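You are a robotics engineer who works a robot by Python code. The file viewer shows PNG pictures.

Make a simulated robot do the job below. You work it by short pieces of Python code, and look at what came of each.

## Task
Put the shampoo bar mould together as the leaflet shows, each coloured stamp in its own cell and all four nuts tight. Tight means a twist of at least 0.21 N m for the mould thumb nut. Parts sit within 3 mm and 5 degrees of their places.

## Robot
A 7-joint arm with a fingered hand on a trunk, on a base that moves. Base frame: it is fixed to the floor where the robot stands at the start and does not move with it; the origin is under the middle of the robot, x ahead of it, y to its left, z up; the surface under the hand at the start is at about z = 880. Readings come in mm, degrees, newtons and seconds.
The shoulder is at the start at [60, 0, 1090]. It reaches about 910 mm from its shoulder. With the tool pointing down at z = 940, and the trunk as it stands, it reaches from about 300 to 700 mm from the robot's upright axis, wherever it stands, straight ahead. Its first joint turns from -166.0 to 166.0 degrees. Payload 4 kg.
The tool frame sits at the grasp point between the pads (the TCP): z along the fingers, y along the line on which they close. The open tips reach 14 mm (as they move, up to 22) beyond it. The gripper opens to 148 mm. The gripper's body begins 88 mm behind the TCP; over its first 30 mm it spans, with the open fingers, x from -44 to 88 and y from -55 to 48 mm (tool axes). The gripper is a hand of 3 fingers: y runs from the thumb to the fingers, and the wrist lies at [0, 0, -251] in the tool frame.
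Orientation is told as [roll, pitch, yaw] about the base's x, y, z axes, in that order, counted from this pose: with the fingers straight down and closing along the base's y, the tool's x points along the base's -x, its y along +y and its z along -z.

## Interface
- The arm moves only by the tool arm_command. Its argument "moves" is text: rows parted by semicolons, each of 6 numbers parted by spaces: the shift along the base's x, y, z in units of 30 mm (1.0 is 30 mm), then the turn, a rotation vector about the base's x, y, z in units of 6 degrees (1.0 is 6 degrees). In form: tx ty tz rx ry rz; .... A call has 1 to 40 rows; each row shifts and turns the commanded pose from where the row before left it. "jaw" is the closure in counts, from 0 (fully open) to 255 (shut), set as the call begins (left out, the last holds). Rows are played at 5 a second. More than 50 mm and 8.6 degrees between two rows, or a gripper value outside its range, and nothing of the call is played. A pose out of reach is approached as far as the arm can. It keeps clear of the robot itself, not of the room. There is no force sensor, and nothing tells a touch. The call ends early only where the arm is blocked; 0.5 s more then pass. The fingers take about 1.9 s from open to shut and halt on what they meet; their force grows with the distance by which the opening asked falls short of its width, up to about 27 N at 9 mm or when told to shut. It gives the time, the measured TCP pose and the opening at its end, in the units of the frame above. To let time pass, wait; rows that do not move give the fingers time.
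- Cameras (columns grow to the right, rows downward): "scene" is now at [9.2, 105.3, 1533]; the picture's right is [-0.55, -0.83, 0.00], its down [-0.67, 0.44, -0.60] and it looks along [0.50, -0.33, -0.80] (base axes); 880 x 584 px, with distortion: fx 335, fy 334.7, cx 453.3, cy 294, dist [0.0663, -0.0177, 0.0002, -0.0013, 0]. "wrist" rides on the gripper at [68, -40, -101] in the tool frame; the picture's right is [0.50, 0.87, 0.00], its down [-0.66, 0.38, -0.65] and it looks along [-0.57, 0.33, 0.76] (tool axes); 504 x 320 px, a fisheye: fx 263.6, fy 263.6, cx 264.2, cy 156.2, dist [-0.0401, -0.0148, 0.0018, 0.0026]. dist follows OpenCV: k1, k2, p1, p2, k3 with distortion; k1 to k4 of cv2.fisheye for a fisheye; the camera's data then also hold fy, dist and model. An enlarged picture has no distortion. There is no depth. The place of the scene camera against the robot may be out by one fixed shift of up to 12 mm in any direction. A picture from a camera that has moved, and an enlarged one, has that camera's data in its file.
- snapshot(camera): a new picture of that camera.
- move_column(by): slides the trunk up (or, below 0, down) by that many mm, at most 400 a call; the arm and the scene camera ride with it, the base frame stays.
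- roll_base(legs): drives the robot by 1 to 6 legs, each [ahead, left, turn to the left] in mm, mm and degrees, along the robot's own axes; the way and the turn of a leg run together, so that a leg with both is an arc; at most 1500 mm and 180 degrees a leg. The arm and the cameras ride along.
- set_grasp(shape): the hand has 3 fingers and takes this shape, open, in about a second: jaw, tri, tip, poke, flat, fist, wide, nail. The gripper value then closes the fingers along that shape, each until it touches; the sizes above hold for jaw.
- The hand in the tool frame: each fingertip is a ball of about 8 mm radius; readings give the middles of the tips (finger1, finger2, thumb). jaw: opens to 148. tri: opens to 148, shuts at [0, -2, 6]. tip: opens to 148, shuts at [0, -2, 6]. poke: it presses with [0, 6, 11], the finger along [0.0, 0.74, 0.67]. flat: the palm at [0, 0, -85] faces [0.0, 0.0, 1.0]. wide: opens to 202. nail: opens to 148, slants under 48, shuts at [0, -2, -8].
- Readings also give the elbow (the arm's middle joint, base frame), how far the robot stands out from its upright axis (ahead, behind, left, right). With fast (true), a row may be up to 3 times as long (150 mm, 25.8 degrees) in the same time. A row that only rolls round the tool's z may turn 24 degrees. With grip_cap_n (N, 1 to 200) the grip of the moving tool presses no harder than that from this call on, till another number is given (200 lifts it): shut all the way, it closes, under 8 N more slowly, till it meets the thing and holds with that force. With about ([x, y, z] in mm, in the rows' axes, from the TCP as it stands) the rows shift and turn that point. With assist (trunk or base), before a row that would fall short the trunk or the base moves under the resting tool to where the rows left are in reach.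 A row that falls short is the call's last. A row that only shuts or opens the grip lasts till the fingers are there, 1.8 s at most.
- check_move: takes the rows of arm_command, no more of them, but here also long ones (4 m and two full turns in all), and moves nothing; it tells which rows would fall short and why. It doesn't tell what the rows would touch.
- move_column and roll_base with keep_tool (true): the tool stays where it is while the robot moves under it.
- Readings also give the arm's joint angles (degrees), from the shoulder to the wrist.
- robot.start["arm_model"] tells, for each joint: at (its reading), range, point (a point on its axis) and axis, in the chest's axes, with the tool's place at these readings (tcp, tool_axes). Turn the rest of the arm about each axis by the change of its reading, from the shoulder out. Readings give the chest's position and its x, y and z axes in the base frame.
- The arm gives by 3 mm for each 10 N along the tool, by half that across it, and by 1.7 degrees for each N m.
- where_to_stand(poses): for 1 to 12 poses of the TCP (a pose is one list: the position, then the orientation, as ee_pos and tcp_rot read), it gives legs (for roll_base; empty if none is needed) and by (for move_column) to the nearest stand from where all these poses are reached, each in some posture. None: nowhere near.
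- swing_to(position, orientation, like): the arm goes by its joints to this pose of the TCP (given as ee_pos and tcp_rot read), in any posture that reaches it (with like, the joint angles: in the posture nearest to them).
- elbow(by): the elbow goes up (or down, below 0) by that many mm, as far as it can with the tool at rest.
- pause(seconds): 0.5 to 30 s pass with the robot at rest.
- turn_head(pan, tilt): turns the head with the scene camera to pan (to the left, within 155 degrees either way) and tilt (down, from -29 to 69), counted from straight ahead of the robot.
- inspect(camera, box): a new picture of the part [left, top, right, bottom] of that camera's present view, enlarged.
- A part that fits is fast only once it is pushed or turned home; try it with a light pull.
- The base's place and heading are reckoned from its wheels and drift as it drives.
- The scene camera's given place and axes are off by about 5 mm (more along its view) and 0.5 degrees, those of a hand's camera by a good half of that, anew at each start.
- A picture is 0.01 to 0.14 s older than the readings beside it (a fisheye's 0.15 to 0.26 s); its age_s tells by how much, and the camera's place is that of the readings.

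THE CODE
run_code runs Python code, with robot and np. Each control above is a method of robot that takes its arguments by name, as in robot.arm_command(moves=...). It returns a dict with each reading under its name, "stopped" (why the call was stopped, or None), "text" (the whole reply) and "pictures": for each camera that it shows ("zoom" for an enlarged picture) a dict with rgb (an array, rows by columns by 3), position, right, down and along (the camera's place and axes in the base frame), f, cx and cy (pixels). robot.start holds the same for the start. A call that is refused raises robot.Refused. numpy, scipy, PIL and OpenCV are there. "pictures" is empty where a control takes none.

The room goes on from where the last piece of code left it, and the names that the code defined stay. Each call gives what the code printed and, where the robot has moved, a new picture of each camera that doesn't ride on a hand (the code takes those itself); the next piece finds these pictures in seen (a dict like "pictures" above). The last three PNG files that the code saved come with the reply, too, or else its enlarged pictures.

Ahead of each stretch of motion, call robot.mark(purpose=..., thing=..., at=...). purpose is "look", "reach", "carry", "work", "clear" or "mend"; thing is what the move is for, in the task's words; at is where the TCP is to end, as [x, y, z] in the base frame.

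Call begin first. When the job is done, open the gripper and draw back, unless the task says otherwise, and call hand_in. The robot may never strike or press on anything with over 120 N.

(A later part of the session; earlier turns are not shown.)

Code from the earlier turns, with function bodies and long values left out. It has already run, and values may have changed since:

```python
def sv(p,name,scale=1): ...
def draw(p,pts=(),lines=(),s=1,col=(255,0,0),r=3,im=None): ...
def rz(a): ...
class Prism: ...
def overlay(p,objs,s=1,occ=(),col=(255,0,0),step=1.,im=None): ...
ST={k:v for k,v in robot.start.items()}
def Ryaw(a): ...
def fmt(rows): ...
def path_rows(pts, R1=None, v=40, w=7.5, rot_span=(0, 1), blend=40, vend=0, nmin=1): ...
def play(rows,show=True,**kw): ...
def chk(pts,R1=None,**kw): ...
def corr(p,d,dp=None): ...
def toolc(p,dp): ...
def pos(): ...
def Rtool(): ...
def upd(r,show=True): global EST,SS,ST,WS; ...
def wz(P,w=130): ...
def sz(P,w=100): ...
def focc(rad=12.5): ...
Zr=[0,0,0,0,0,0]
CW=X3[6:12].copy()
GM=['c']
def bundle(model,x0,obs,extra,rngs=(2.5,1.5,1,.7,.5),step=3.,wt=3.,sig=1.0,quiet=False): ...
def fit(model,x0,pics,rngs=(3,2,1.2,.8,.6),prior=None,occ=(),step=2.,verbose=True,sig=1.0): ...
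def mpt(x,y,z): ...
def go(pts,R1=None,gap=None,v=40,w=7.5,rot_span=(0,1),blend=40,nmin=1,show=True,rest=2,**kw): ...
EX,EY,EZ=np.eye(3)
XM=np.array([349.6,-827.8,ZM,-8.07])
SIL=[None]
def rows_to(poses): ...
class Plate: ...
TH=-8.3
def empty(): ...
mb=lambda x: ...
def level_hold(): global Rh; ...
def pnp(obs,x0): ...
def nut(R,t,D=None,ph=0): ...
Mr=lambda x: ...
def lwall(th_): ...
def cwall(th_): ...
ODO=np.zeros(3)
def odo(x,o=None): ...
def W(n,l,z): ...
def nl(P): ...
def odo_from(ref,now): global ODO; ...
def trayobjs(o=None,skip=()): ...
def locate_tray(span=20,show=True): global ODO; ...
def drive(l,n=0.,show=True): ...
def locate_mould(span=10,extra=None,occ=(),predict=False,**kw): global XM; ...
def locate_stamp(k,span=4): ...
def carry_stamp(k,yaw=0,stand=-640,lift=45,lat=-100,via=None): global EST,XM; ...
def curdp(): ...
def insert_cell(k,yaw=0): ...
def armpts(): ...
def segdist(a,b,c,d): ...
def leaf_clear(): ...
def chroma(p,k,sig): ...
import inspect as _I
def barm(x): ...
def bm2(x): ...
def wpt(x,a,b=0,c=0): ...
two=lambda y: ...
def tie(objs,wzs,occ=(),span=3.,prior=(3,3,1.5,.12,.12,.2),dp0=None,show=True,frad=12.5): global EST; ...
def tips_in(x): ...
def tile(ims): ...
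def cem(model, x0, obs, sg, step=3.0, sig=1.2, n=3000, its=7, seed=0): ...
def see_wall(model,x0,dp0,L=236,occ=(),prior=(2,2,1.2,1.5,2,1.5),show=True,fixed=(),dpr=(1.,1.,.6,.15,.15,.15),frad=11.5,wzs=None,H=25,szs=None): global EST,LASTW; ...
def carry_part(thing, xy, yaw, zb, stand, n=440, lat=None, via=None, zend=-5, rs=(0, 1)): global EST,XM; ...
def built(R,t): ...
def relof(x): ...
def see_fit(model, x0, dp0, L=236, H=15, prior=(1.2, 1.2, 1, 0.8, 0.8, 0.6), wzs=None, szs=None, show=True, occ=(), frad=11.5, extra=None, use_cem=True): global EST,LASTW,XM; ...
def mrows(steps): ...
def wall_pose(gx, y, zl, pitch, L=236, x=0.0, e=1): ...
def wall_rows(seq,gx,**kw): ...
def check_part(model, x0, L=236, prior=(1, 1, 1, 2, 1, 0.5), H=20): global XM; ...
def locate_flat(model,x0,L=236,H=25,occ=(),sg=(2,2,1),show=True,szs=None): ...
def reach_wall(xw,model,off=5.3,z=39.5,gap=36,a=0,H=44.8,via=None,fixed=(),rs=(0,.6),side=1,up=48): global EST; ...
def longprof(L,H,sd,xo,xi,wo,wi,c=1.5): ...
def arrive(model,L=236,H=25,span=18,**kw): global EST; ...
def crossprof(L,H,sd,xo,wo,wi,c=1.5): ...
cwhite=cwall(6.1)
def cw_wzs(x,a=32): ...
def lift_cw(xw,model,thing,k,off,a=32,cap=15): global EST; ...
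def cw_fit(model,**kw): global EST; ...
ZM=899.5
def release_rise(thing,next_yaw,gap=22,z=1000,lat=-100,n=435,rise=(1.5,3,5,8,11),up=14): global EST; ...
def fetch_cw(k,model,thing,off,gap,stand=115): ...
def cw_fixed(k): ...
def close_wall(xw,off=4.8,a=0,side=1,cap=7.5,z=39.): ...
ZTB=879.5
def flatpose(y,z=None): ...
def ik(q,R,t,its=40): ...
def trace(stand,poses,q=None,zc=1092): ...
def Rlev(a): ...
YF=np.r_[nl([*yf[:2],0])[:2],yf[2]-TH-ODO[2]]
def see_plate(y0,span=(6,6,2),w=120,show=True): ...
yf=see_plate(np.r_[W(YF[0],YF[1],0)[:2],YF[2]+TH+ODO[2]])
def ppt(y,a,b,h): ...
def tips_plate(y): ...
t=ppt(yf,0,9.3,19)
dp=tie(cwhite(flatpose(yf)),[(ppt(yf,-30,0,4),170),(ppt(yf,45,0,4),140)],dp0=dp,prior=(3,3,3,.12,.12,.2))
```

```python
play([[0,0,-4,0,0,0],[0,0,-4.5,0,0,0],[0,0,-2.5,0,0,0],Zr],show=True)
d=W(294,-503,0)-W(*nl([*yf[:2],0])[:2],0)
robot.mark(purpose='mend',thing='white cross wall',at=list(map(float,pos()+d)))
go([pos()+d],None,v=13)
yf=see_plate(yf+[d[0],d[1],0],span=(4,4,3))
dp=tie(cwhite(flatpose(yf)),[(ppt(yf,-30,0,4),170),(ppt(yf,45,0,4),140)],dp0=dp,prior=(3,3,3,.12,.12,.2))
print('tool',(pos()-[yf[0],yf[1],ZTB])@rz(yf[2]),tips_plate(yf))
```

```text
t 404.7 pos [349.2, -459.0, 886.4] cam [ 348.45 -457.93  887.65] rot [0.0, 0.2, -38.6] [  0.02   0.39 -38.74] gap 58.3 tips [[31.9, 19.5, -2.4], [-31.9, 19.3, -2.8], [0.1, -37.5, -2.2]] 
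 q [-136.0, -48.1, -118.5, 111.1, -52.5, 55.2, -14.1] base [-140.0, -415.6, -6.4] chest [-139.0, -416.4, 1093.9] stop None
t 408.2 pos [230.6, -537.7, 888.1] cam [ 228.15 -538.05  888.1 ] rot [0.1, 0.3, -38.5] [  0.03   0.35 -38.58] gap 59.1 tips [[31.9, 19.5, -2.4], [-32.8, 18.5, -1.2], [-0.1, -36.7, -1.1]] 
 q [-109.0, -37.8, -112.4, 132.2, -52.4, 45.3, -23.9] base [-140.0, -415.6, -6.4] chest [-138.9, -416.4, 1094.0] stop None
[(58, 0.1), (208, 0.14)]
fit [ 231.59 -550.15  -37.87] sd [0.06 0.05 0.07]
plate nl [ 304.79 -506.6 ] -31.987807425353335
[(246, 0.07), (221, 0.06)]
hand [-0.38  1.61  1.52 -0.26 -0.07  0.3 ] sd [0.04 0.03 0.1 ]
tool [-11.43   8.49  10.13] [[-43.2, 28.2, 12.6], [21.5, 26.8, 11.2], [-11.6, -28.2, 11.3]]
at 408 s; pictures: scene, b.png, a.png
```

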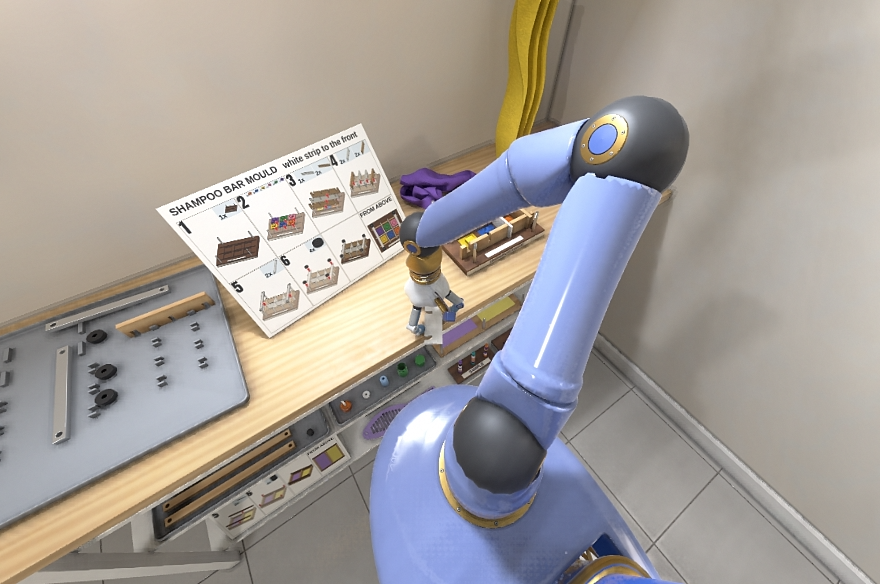

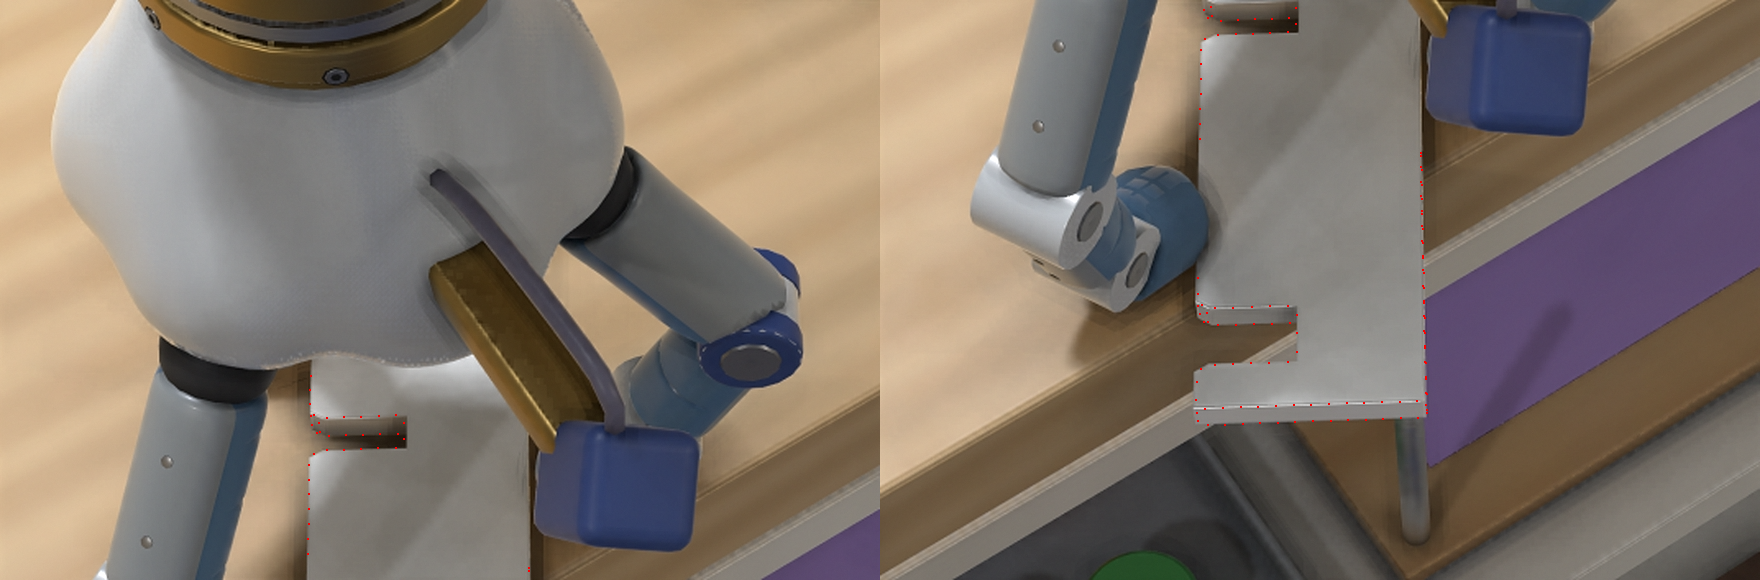

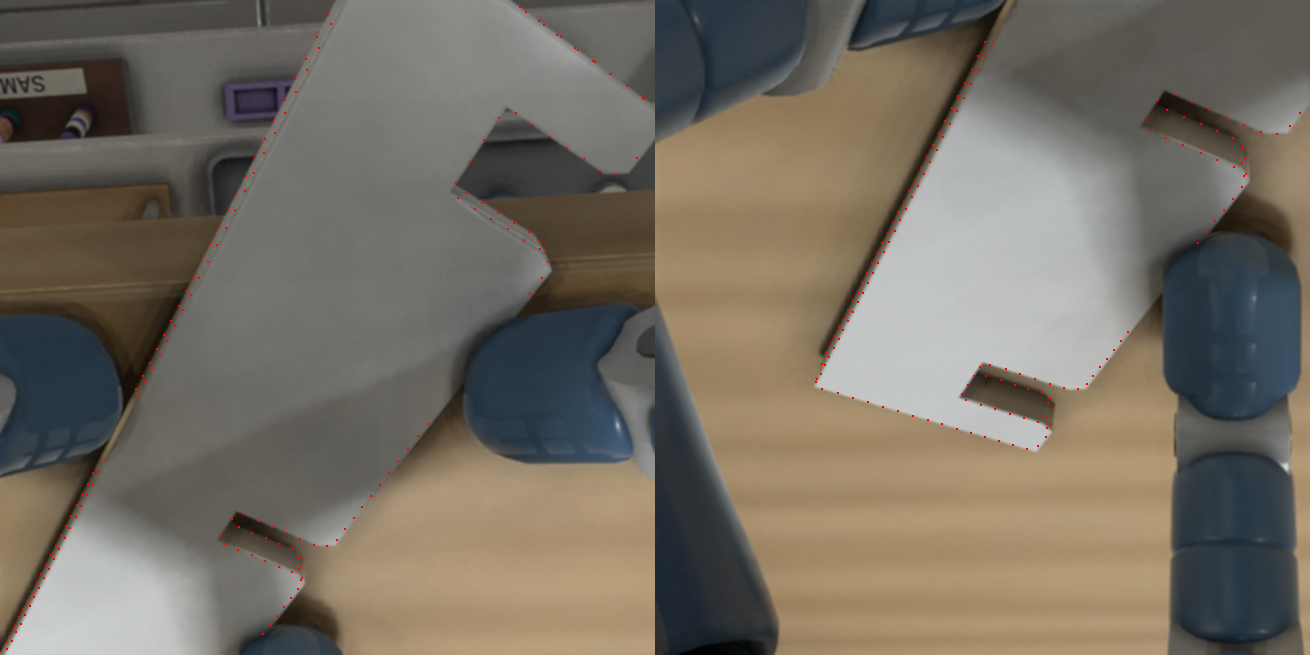

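```python
pe=sz(W(266,-440,ZTB),45)
im=None
for n_,col in ((262,(0,0,255)),(266,(255,0,0)),(270,(0,255,0))): im=draw(pe,[W(n_,l,ZTB) for l in range(-400,-500,-8)],col=col,im=im,r=2)
im.save('b.png')
pw=corr(wz(W(266,-500,ZTB),170),CW,dp);im=None
for n_,col in ((262,(0,0,255)),(266,(255,0,0)),(270,(0,255,0))): im=draw(pw,[W(n_,l,ZTB) for l in range(-440,-560,-6)],col=col,im=im,r=2,s=1.6)
im.save('a.png')
```

```text
at 408 s; pictures: b.png, a.png
```

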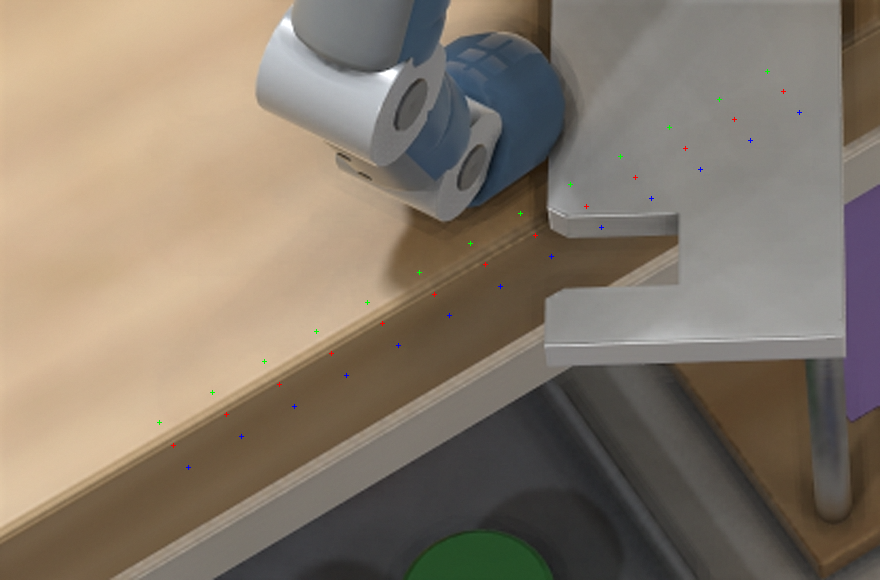

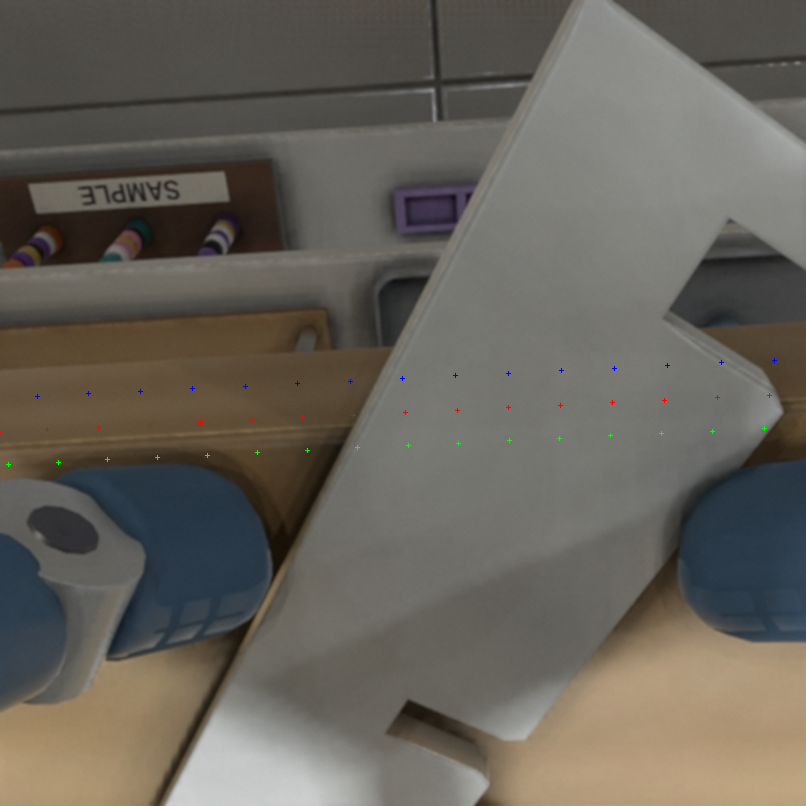

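```python
u=-(rz(yf[2])@EY);un=(u@rz(TH+ODO[2]))[0];d=u*(277.8-nl([*yf[:2],0])[0])/un;print(d)
go([pos()+d],None,v=9)
yf=see_plate(yf+[d[0],d[1],0],span=(3,3,2))
dp=tie(cwhite(flatpose(yf)),[(ppt(yf,-30,0,4),170),(ppt(yf,45,0,4),140)],dp0=dp,prior=(3,3,3,.12,.12,.2))
print('tool',(pos()-[yf[0],yf[1],ZTB])@rz(yf[2]),tips_plate(yf))
```

```text
[-31.27 -40.22  -0.  ]
t 410.9 pos [197.8, -577.9, 886.7] cam [ 196.18 -576.9   886.65] rot [0.1, 0.3, -38.5] [  0.21   0.25 -38.64] gap 58.7 tips [[31.9, 19.5, -2.4], [-32.8, 18.5, -1.2], [-0.1, -37.8, -1.1]] 
 q [-98.4, -37.1, -110.9, 134.7, -53.3, 44.5, -31.3] base [-140.0, -415.6, -6.4] chest [-138.9, -416.4, 1094.0] stop None
[(44, 0.11), (208, 0.12)]
fit [ 198.55 -590.41  -38.47] sd [0.06 0.05 0.08]
plate nl [ 276.05 -550.04] -32.584998521923985
[(240, 0.07), (198, 0.05)]
hand [-1.    0.63  1.91 -0.25  0.01 -0.23] sd [0.04 0.03 0.1 ]
tool [-11.43   8.98   9.06] [[-43.2, 28.7, 11.5], [21.5, 27.2, 10.2], [-11.6, -28.8, 10.2]]
at 411 s; pictures: scene, b.png, a.png
```

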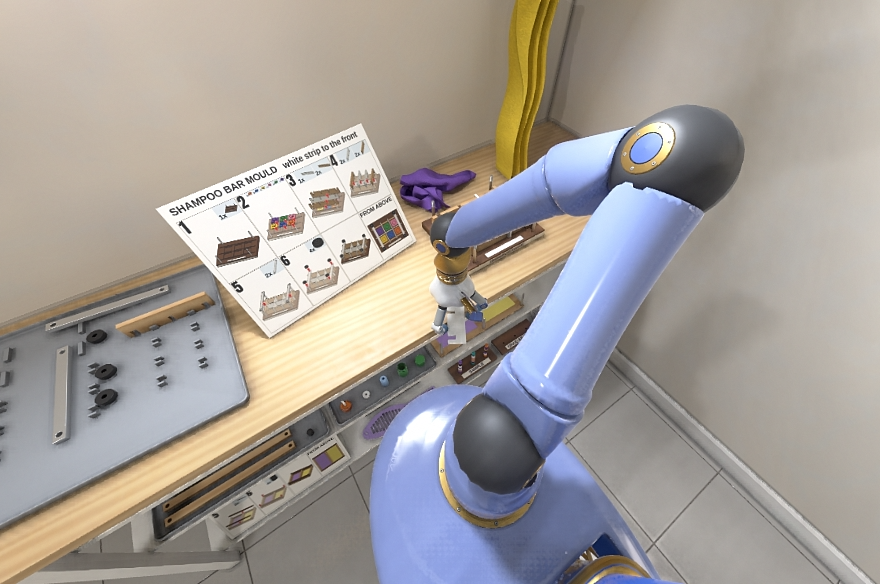

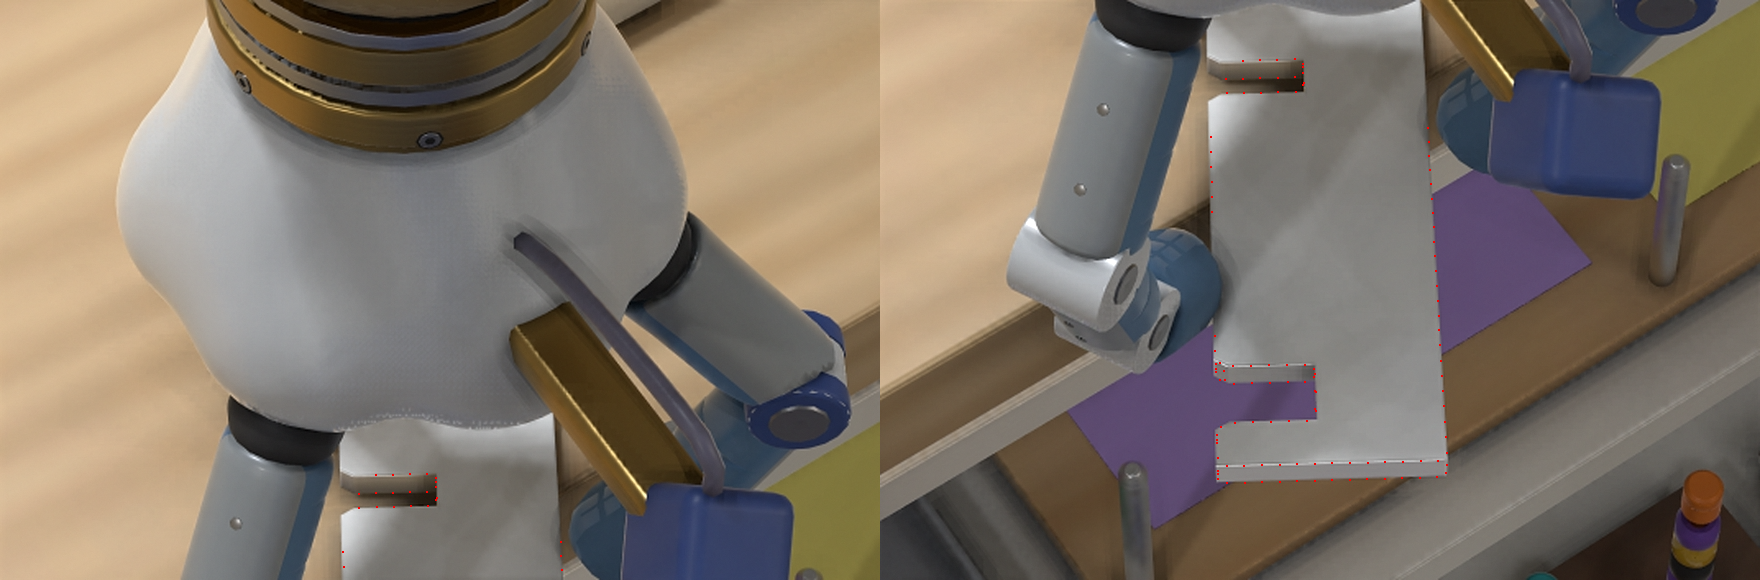

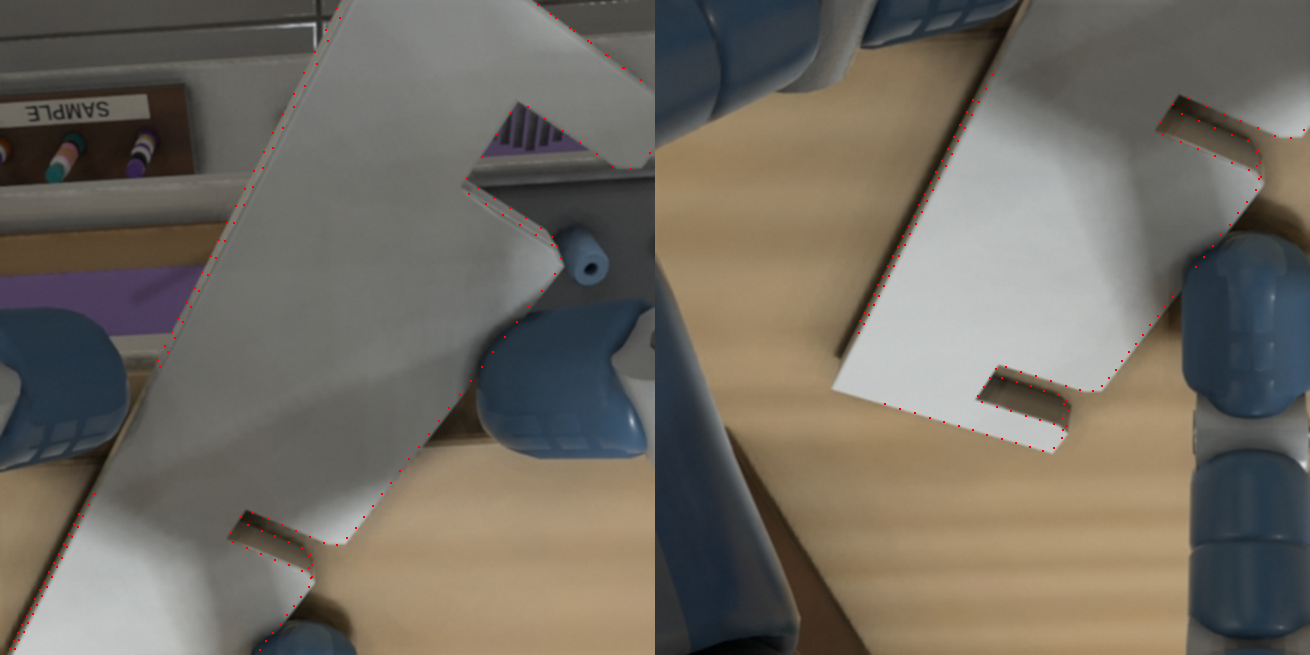

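```python
u=rz(yf[2])@EY;Rp=Rlev(yf[2]+90)
Tp=ppt(yf,-30,-19.75+4.0,3.05+3.7+.7);print('pinch',nl(Tp))
p0=pos();P1=p0+[0,0,55];P2=Tp-62*u+[0,0,42];P3=Tp-42*u
Rm=Ryaw(XM[3]);Tm=mpt(-30,36,120)
poses=[(Rtool(),P1),(Rp,P2),(Rp,P3),(Rp,Tp),(Rp,Tp+[0,0,45]),(Ryaw(yf[2]),W(350,-600,1025)),(Rm,Tm),(Rm,mpt(-30,36,39))]
print(robot.check_move(moves=fmt(rows_to(poses)))['text'])
```

```text
pinch [ 242.29 -547.15  886.95]
every row is in reach
fingertips at the last pose, as now bent (base frame): [[307.0, -765.0, 939.0], [371.0, -771.0, 939.0], [333.0, -824.0, 938.0]]
at 411 s; pictures: scene
```

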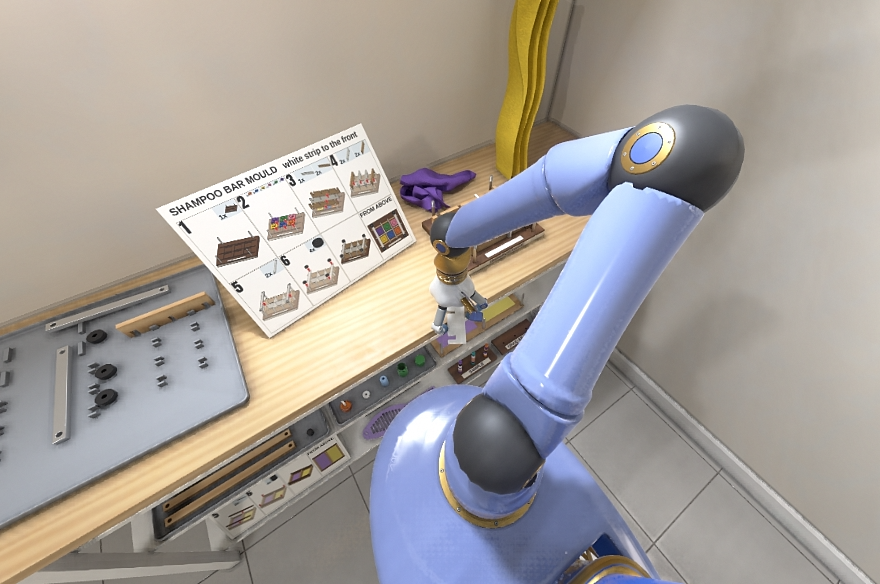

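```python
robot.mark(purpose='mend',thing='white cross wall',at=list(map(float,Tp)))
play([np.r_[.5*u+[0,0,1.5],0,0,0]]+[[0,0,d,0,0,0] for d in (4,9,15,16,10)])
upd(robot.set_grasp(shape='jaw'))
EST=toolc(WS,dp)
go([P2,P3],Rp,gap=32,v=22,w=8,rot_span=(0,.72),blend=25)
yf=see_plate(yf,span=(1.5,1.5,1));sv(WS,'a.png',1.7)
```

```text
t 412.5 pos [197.8, -578.2, 942.9] cam [ 198.35 -578.17  941.73] rot [0.1, 0.2, -38.5] [  0.08   0.1  -38.59] gap 59.1 tips [[31.9, 19.5, -2.4], [-33.6, 18.8, -2.1], [-0.1, -37.8, -1.1]] 
 q [-88.3, -33.3, -97.8, 132.1, -43.3, 52.0, -38.7] base [-140.0, -415.6, -6.4] chest [-138.9, -416.4, 1094.0] stop None
t 413.4 pos [197.7, -578.1, 942.4] cam [ 198.29 -578.08  941.3 ] rot [0.1, 0.3, -38.5] [  0.08   0.21 -38.61] gap 138.6 tips [[70.4, 40.7, 5.7], [-71.2, 41.2, 6.5], [0.2, -80.7, 5.4]] 
 q [-88.4, -33.3, -97.9, 132.1, -43.3, 52.1, -38.6] base [-140.0, -415.6, -6.4] chest [-138.9, -416.4, 1094.0] stop None
t 418.1 pos [139.7, -618.4, 886.1] cam [ 138.31 -618.63  886.25] rot [90.1, -0.1, -38.6] [ 90.06  -0.21 -38.58] gap 31.4 tips [[20.2, 11.4, 6.5], [-20.4, 12.2, 5.5], [0.3, -23.3, 5.5]] 
 q [-63.7, -84.8, -131.8, 107.6, 8.2, 71.8, -134.3] base [-140.0, -415.6, -6.4] chest [-139.4, -416.8, 1098.7] stop None
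[(241, 0.18), (263, 0.09)]
fit [ 198.53 -590.42  -38.57] sd [0.04 0.03 0.03]
plate nl [ 276.03 -550.04] -32.683825432563346
at 418 s; pictures: scene, b.png, a.png
```

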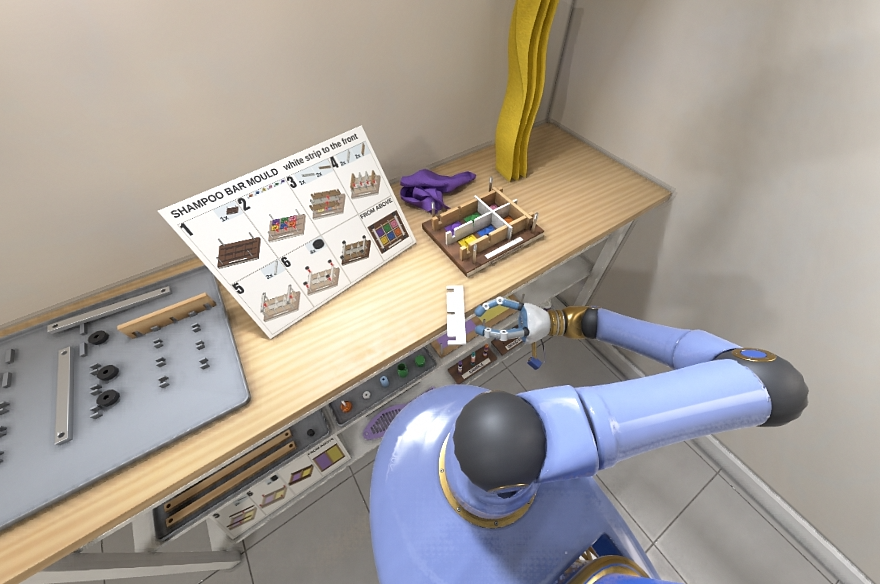

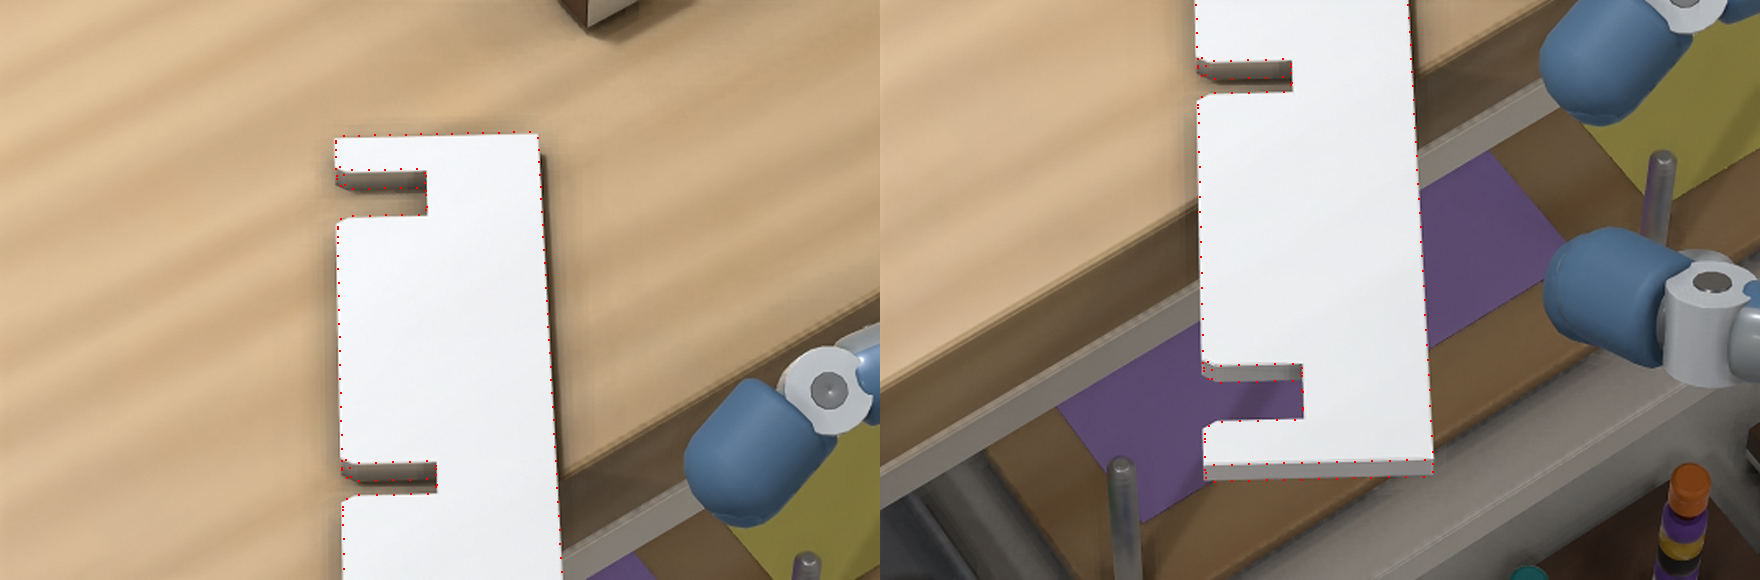

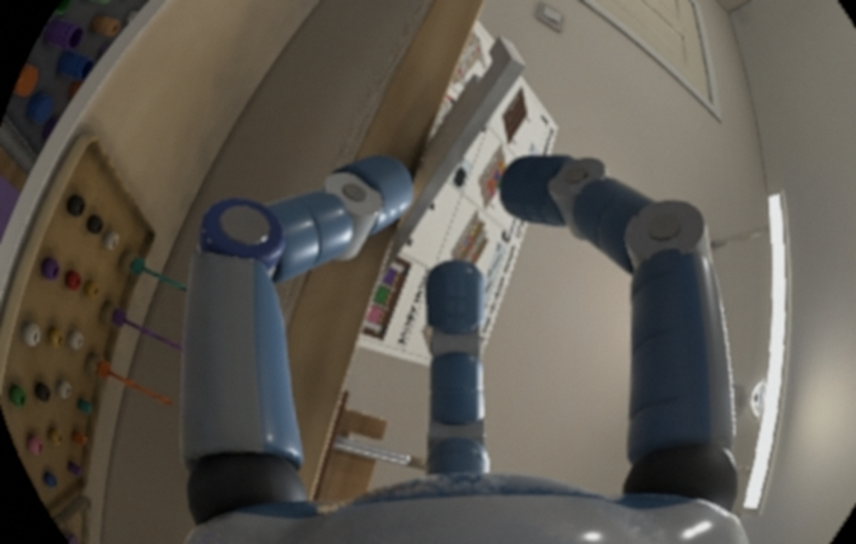

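```python
TABLE=lambda:Prism([[267.3,-1200],[800,-1200],[800,300],[267.3,300]],ZTB-25,ZTB-.2,rz(TH+ODO[2]),W(0,0,0),top=False,bottom=False,vert=False)
def tie3(objs,wzs,dp0,occ=(),sg=(2,2,2),frad=12):
    global EST
    dp0=np.array(dp0,float);EST=toolc(WS,dp0);O_=focc(frad)+list(occ);GM[0]='h';SIL[0]=None;pw=[wz(P,w) for P,w in wzs]
    obs=[((lambda y,q=q:corr(q,CW,y)),O_) for q in pw];y=cem(lambda y:objs,dp0,obs,np.r_[sg,0,0,0],step=1.5)
    dp,sd=bundle(lambda y:objs,y,obs,lambda y:(y-dp0)/np.r_[sg,.12,.12,.12],rngs=(1,.7,.5),step=1.5);EST=toolc(WS,dp);print('hand',dp,'sd',sd[:3])
    tile([overlay(corr(q,CW,dp),objs,1.3,O_,step=2.5) for q in pw[:2]]).save('a.png');return dp
dp=tie3(cwhite(flatpose(yf)),[(ppt(yf,-62,0,3),100),(ppt(yf,-10,-15,3),120)],[-.5,.5,.5,0,0,0],occ=[TABLE()])
print('tool',(pos()-[yf[0],yf[1],ZTB])@rz(yf[2]),tips_plate(yf))
draw(sz(pos(),60),pos()+np.array(ST['fingertips'])@Rtool().T,r=6).save('b.png')
```

```text
[(171, 0.05), (114, 0.06)]
hand [-3.08 -0.55 -0.58 -0.19 -0.1  -0.09] sd [0.54 0.52 0.25]
tool [-31.56 -61.95   6.17] [[-51.8, -55.4, 17.4], [-11.2, -56.5, 18.5], [-31.7, -56.5, -17.1]]
at 418 s; pictures: a.png, b.png
```

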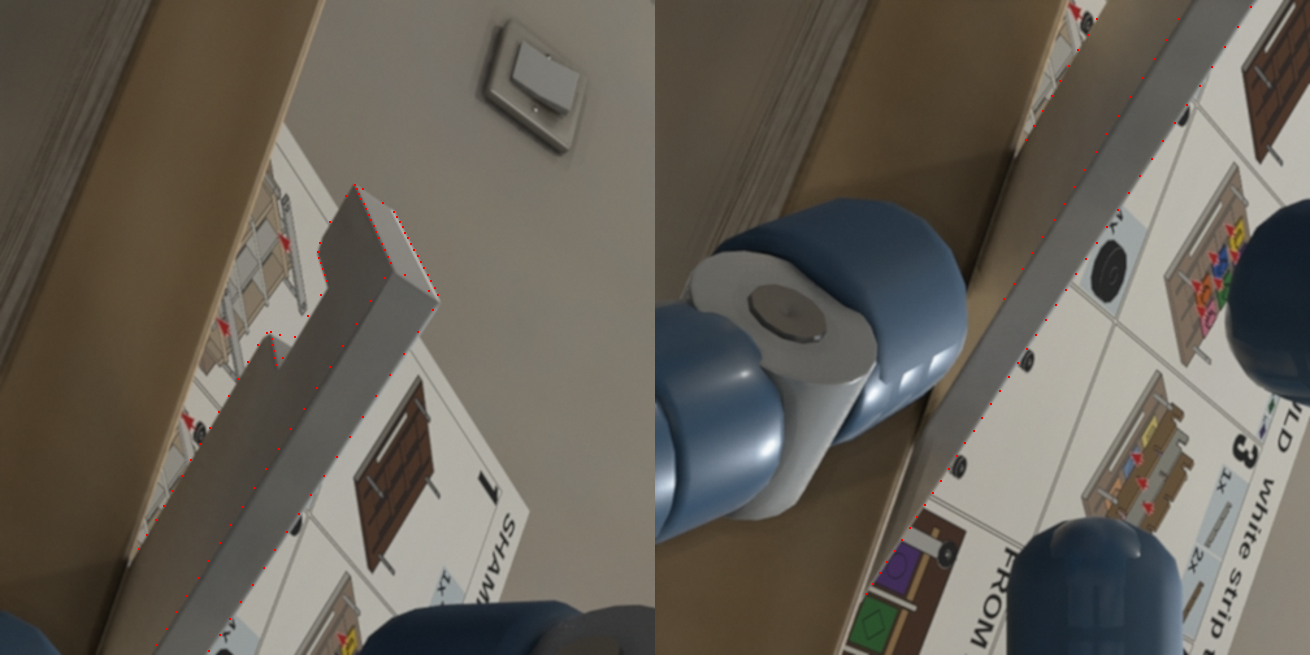

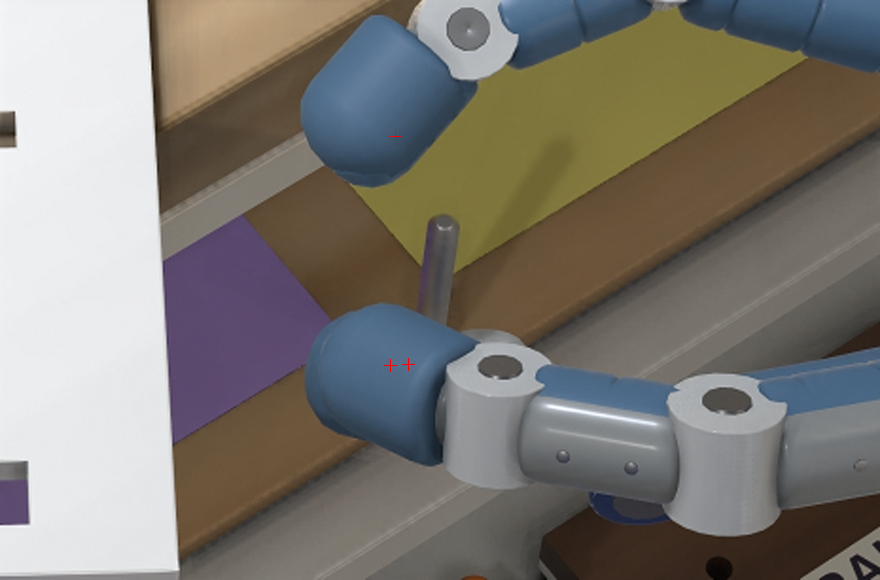

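```python
t=ppt(yf,-30.5,-16.8,7.3)
go([t],Rlev(yf[2]+90),v=10)
dp=tie3(cwhite(flatpose(yf)),[(ppt(yf,-62,0,3),130),(ppt(yf,-10,-15,3),130)],dp,occ=[TABLE()])
print('tool',(pos()-[yf[0],yf[1],ZTB])@rz(yf[2]),tips_plate(yf))
p_=sz(pos(),60);overlay(p_,cwhite(flatpose(yf)),step=3,im=draw(p_,pos()+np.array(ST['fingertips'])@Rtool().T,r=6)).save('b.png')
```

```text
t 420.1 pos [168.4, -583.2, 889.0] cam [ 167.82 -582.92  887.82] rot [90.1, 0.3, -38.6] [ 90.18   0.25 -38.58] gap 31.4 tips [[20.2, 11.4, 6.5], [-20.4, 12.2, 5.5], [0.3, -23.3, 5.5]] 
 q [-67.4, -84.6, -133.3, 113.0, 11.6, 64.3, -137.4] base [-140.0, -415.6, -6.4] chest [-140.1, -417.0, 1102.2] stop None
[(167, 0.09), (110, 0.18)]
hand [-2.95  0.05  0.11 -0.1  -0.27 -0.18] sd [0.4  0.35 0.19]
tool [-31.03 -15.08   8.43] [[-51.2, -8.6, 19.9], [-10.6, -9.7, 20.7], [-31.3, -9.5, -14.8]]
at 420 s; pictures: scene, a.png, b.png
```

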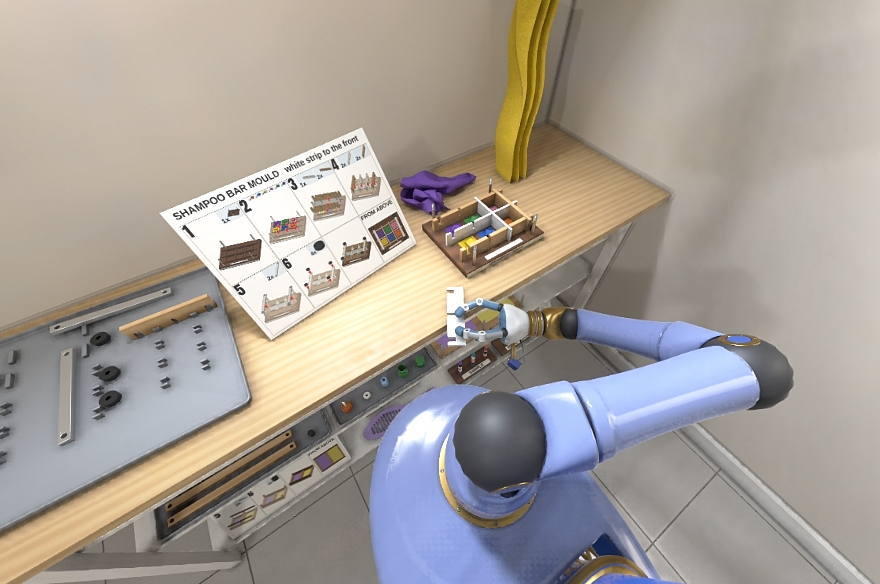

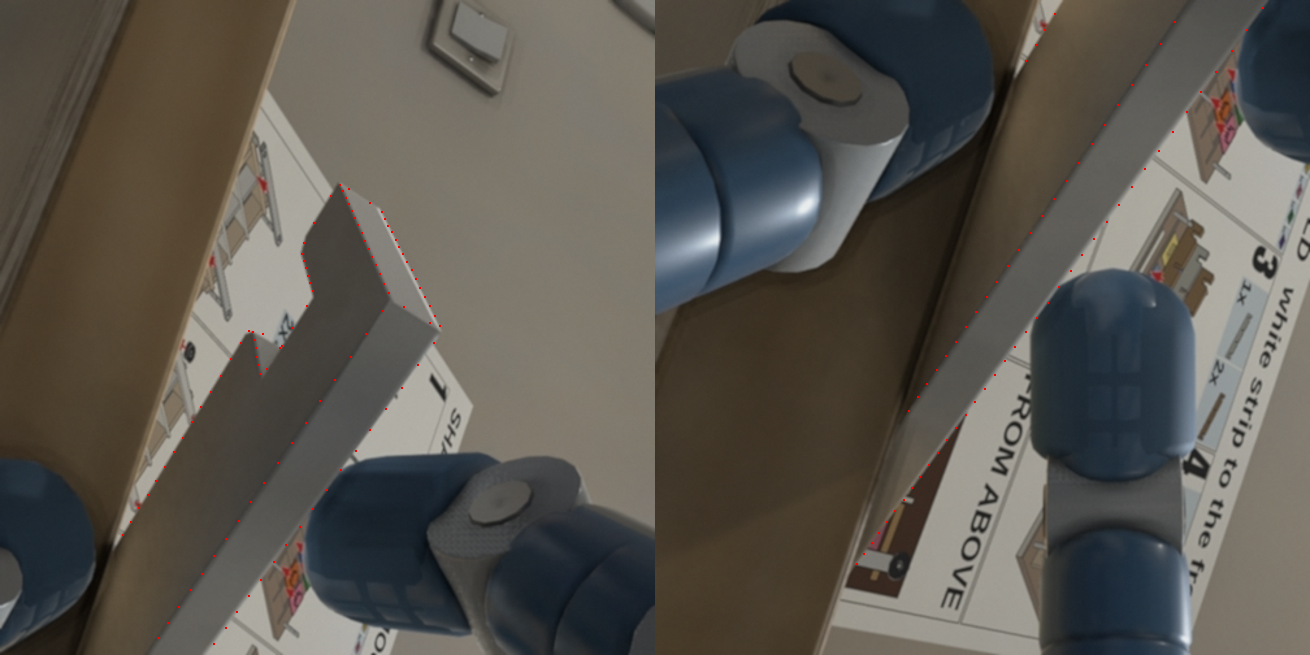

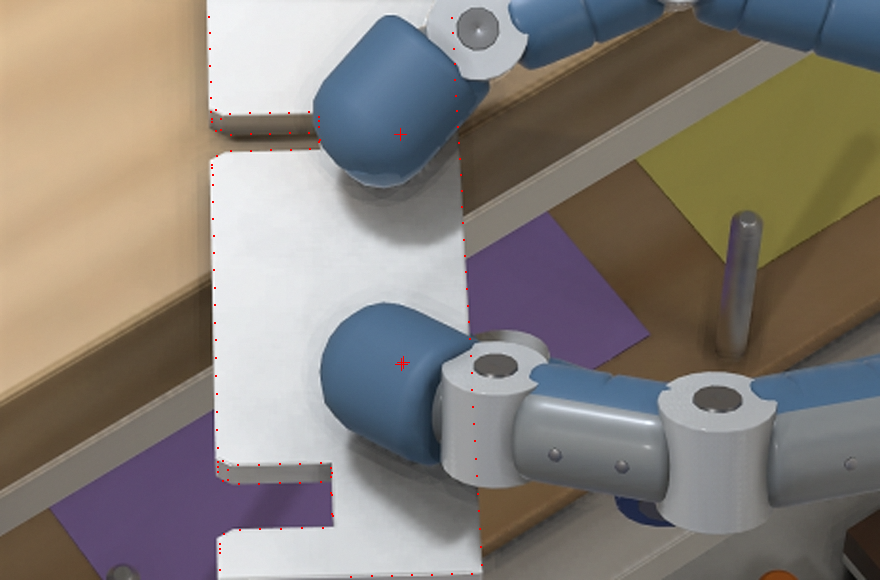

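```python
print(pos(),ST['tcp_rot'],ST.get('finger_gap'))
```

```text
[ 164.87 -582.87  887.93] [90.1, 0.3, -38.6] 31.4
at 420 s; pictures: none, as the robot has not moved
```

```python
print(tips_plate(yf))
r=robot.snapshot(camera='wrist');import PIL.Image as PI
a=r['pictures']['wrist']['rgb'];PI.fromarray(a).resize((1008,640)).save('a.png')
q=sz(ppt(yf,-25,-10,5),110);PI.fromarray(q['rgb']).save('b.png')
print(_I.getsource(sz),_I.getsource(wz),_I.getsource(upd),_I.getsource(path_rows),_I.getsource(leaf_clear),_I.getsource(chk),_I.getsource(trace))
```

```text
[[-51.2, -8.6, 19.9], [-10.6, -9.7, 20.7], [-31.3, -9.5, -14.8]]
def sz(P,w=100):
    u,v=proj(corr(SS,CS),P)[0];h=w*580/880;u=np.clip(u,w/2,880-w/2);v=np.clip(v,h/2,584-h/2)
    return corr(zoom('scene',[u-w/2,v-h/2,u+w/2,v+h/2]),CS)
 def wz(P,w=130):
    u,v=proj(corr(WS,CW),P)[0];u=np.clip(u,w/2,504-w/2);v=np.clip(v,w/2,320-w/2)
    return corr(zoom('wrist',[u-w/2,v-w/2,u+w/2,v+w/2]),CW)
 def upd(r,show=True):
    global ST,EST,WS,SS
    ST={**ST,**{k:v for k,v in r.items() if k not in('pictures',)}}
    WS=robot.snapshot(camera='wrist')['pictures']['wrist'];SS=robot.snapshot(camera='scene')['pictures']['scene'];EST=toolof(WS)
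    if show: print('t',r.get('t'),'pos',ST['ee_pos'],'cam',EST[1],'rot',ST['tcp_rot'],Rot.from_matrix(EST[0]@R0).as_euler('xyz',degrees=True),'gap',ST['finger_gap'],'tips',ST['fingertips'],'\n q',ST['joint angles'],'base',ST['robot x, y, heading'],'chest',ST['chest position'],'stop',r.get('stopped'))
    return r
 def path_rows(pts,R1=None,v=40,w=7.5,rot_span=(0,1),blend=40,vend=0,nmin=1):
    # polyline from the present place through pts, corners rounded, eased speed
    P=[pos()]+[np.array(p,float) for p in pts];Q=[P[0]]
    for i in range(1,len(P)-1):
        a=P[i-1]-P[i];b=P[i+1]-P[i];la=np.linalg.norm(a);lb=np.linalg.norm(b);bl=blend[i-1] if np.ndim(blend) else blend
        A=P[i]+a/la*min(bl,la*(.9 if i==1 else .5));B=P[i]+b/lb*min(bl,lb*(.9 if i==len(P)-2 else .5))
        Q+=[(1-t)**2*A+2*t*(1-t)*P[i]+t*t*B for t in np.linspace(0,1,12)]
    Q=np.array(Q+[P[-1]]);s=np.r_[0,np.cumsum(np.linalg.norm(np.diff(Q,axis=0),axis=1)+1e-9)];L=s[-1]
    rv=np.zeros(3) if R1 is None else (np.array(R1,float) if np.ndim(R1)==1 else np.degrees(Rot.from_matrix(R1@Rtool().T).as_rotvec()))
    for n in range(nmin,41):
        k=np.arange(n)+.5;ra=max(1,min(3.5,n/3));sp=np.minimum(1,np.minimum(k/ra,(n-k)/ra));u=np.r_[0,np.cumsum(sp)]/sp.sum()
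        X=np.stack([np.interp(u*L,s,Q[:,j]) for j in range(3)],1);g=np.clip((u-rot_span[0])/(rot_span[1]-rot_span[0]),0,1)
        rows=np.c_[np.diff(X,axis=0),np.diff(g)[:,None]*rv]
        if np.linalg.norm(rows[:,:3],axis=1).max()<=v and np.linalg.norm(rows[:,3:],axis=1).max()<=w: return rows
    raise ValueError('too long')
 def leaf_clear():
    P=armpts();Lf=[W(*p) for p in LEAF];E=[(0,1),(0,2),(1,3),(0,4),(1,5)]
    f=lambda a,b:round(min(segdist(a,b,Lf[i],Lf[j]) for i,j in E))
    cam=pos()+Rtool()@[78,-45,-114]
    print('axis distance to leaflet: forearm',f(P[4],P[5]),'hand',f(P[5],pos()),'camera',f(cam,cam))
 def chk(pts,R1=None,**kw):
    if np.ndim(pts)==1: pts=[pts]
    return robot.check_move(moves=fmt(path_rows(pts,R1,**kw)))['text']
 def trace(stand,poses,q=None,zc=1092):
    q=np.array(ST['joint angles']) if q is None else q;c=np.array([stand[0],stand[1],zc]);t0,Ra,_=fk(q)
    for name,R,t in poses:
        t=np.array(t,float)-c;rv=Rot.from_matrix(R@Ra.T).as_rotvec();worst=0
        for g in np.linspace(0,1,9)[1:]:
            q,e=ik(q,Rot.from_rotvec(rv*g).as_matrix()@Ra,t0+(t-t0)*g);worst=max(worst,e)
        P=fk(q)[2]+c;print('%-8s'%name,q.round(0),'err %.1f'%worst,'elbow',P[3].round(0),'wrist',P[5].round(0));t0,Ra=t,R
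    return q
at 420 s; pictures: a.png, b.png
```

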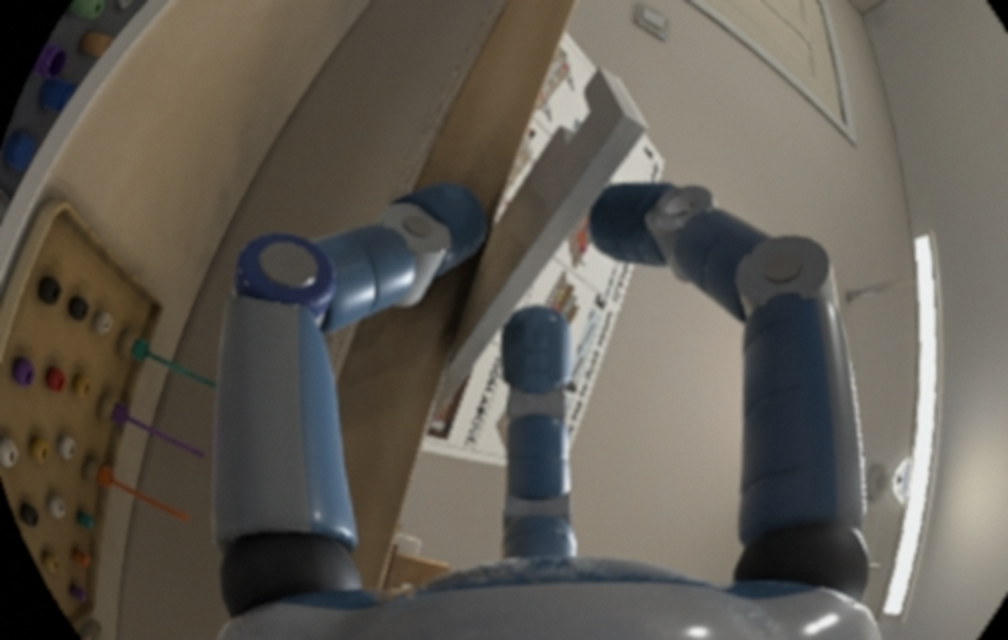

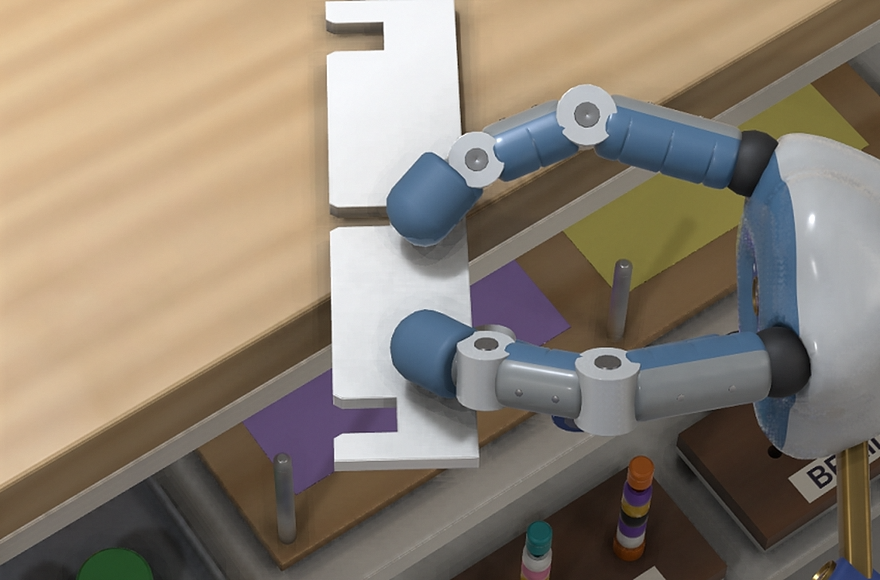

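```python
robot.mark(purpose='mend',thing='white cross wall',at=list(map(float,pos())))
play([Zr,Zr,Zr,Zr,Zr,Zr],jaw=255,grip_cap_n=7.5)
print(tips_plate(yf))
a=WS['rgb'];PI.fromarray(a).resize((1008,640)).save('a.png')
q=sz(ppt(yf,-10,-5,5),120);PI.fromarray(q['rgb']).save('b.png')
```

```text
t 422.3 pos [168.4, -583.3, 888.9] cam [ 167.8  -583.    887.74] rot [90.2, 0.4, -38.4] [ 90.2    0.26 -38.57] gap 3.7 tips [[6.1, 4.6, 5.8], [-5.3, 5.0, 4.9], [0.0, -12.0, 5.5]] 
 q [-68.4, -83.6, -134.5, 112.9, 13.3, 64.7, -139.1] base [-140.0, -415.6, -6.4] chest [-140.0, -417.0, 1102.4] stop None
[[-34.7, -7.6, 12.9], [-23.3, -8.5, 13.2], [-28.7, -7.8, -3.7]]
at 422 s; pictures: scene, a.png, b.png
```

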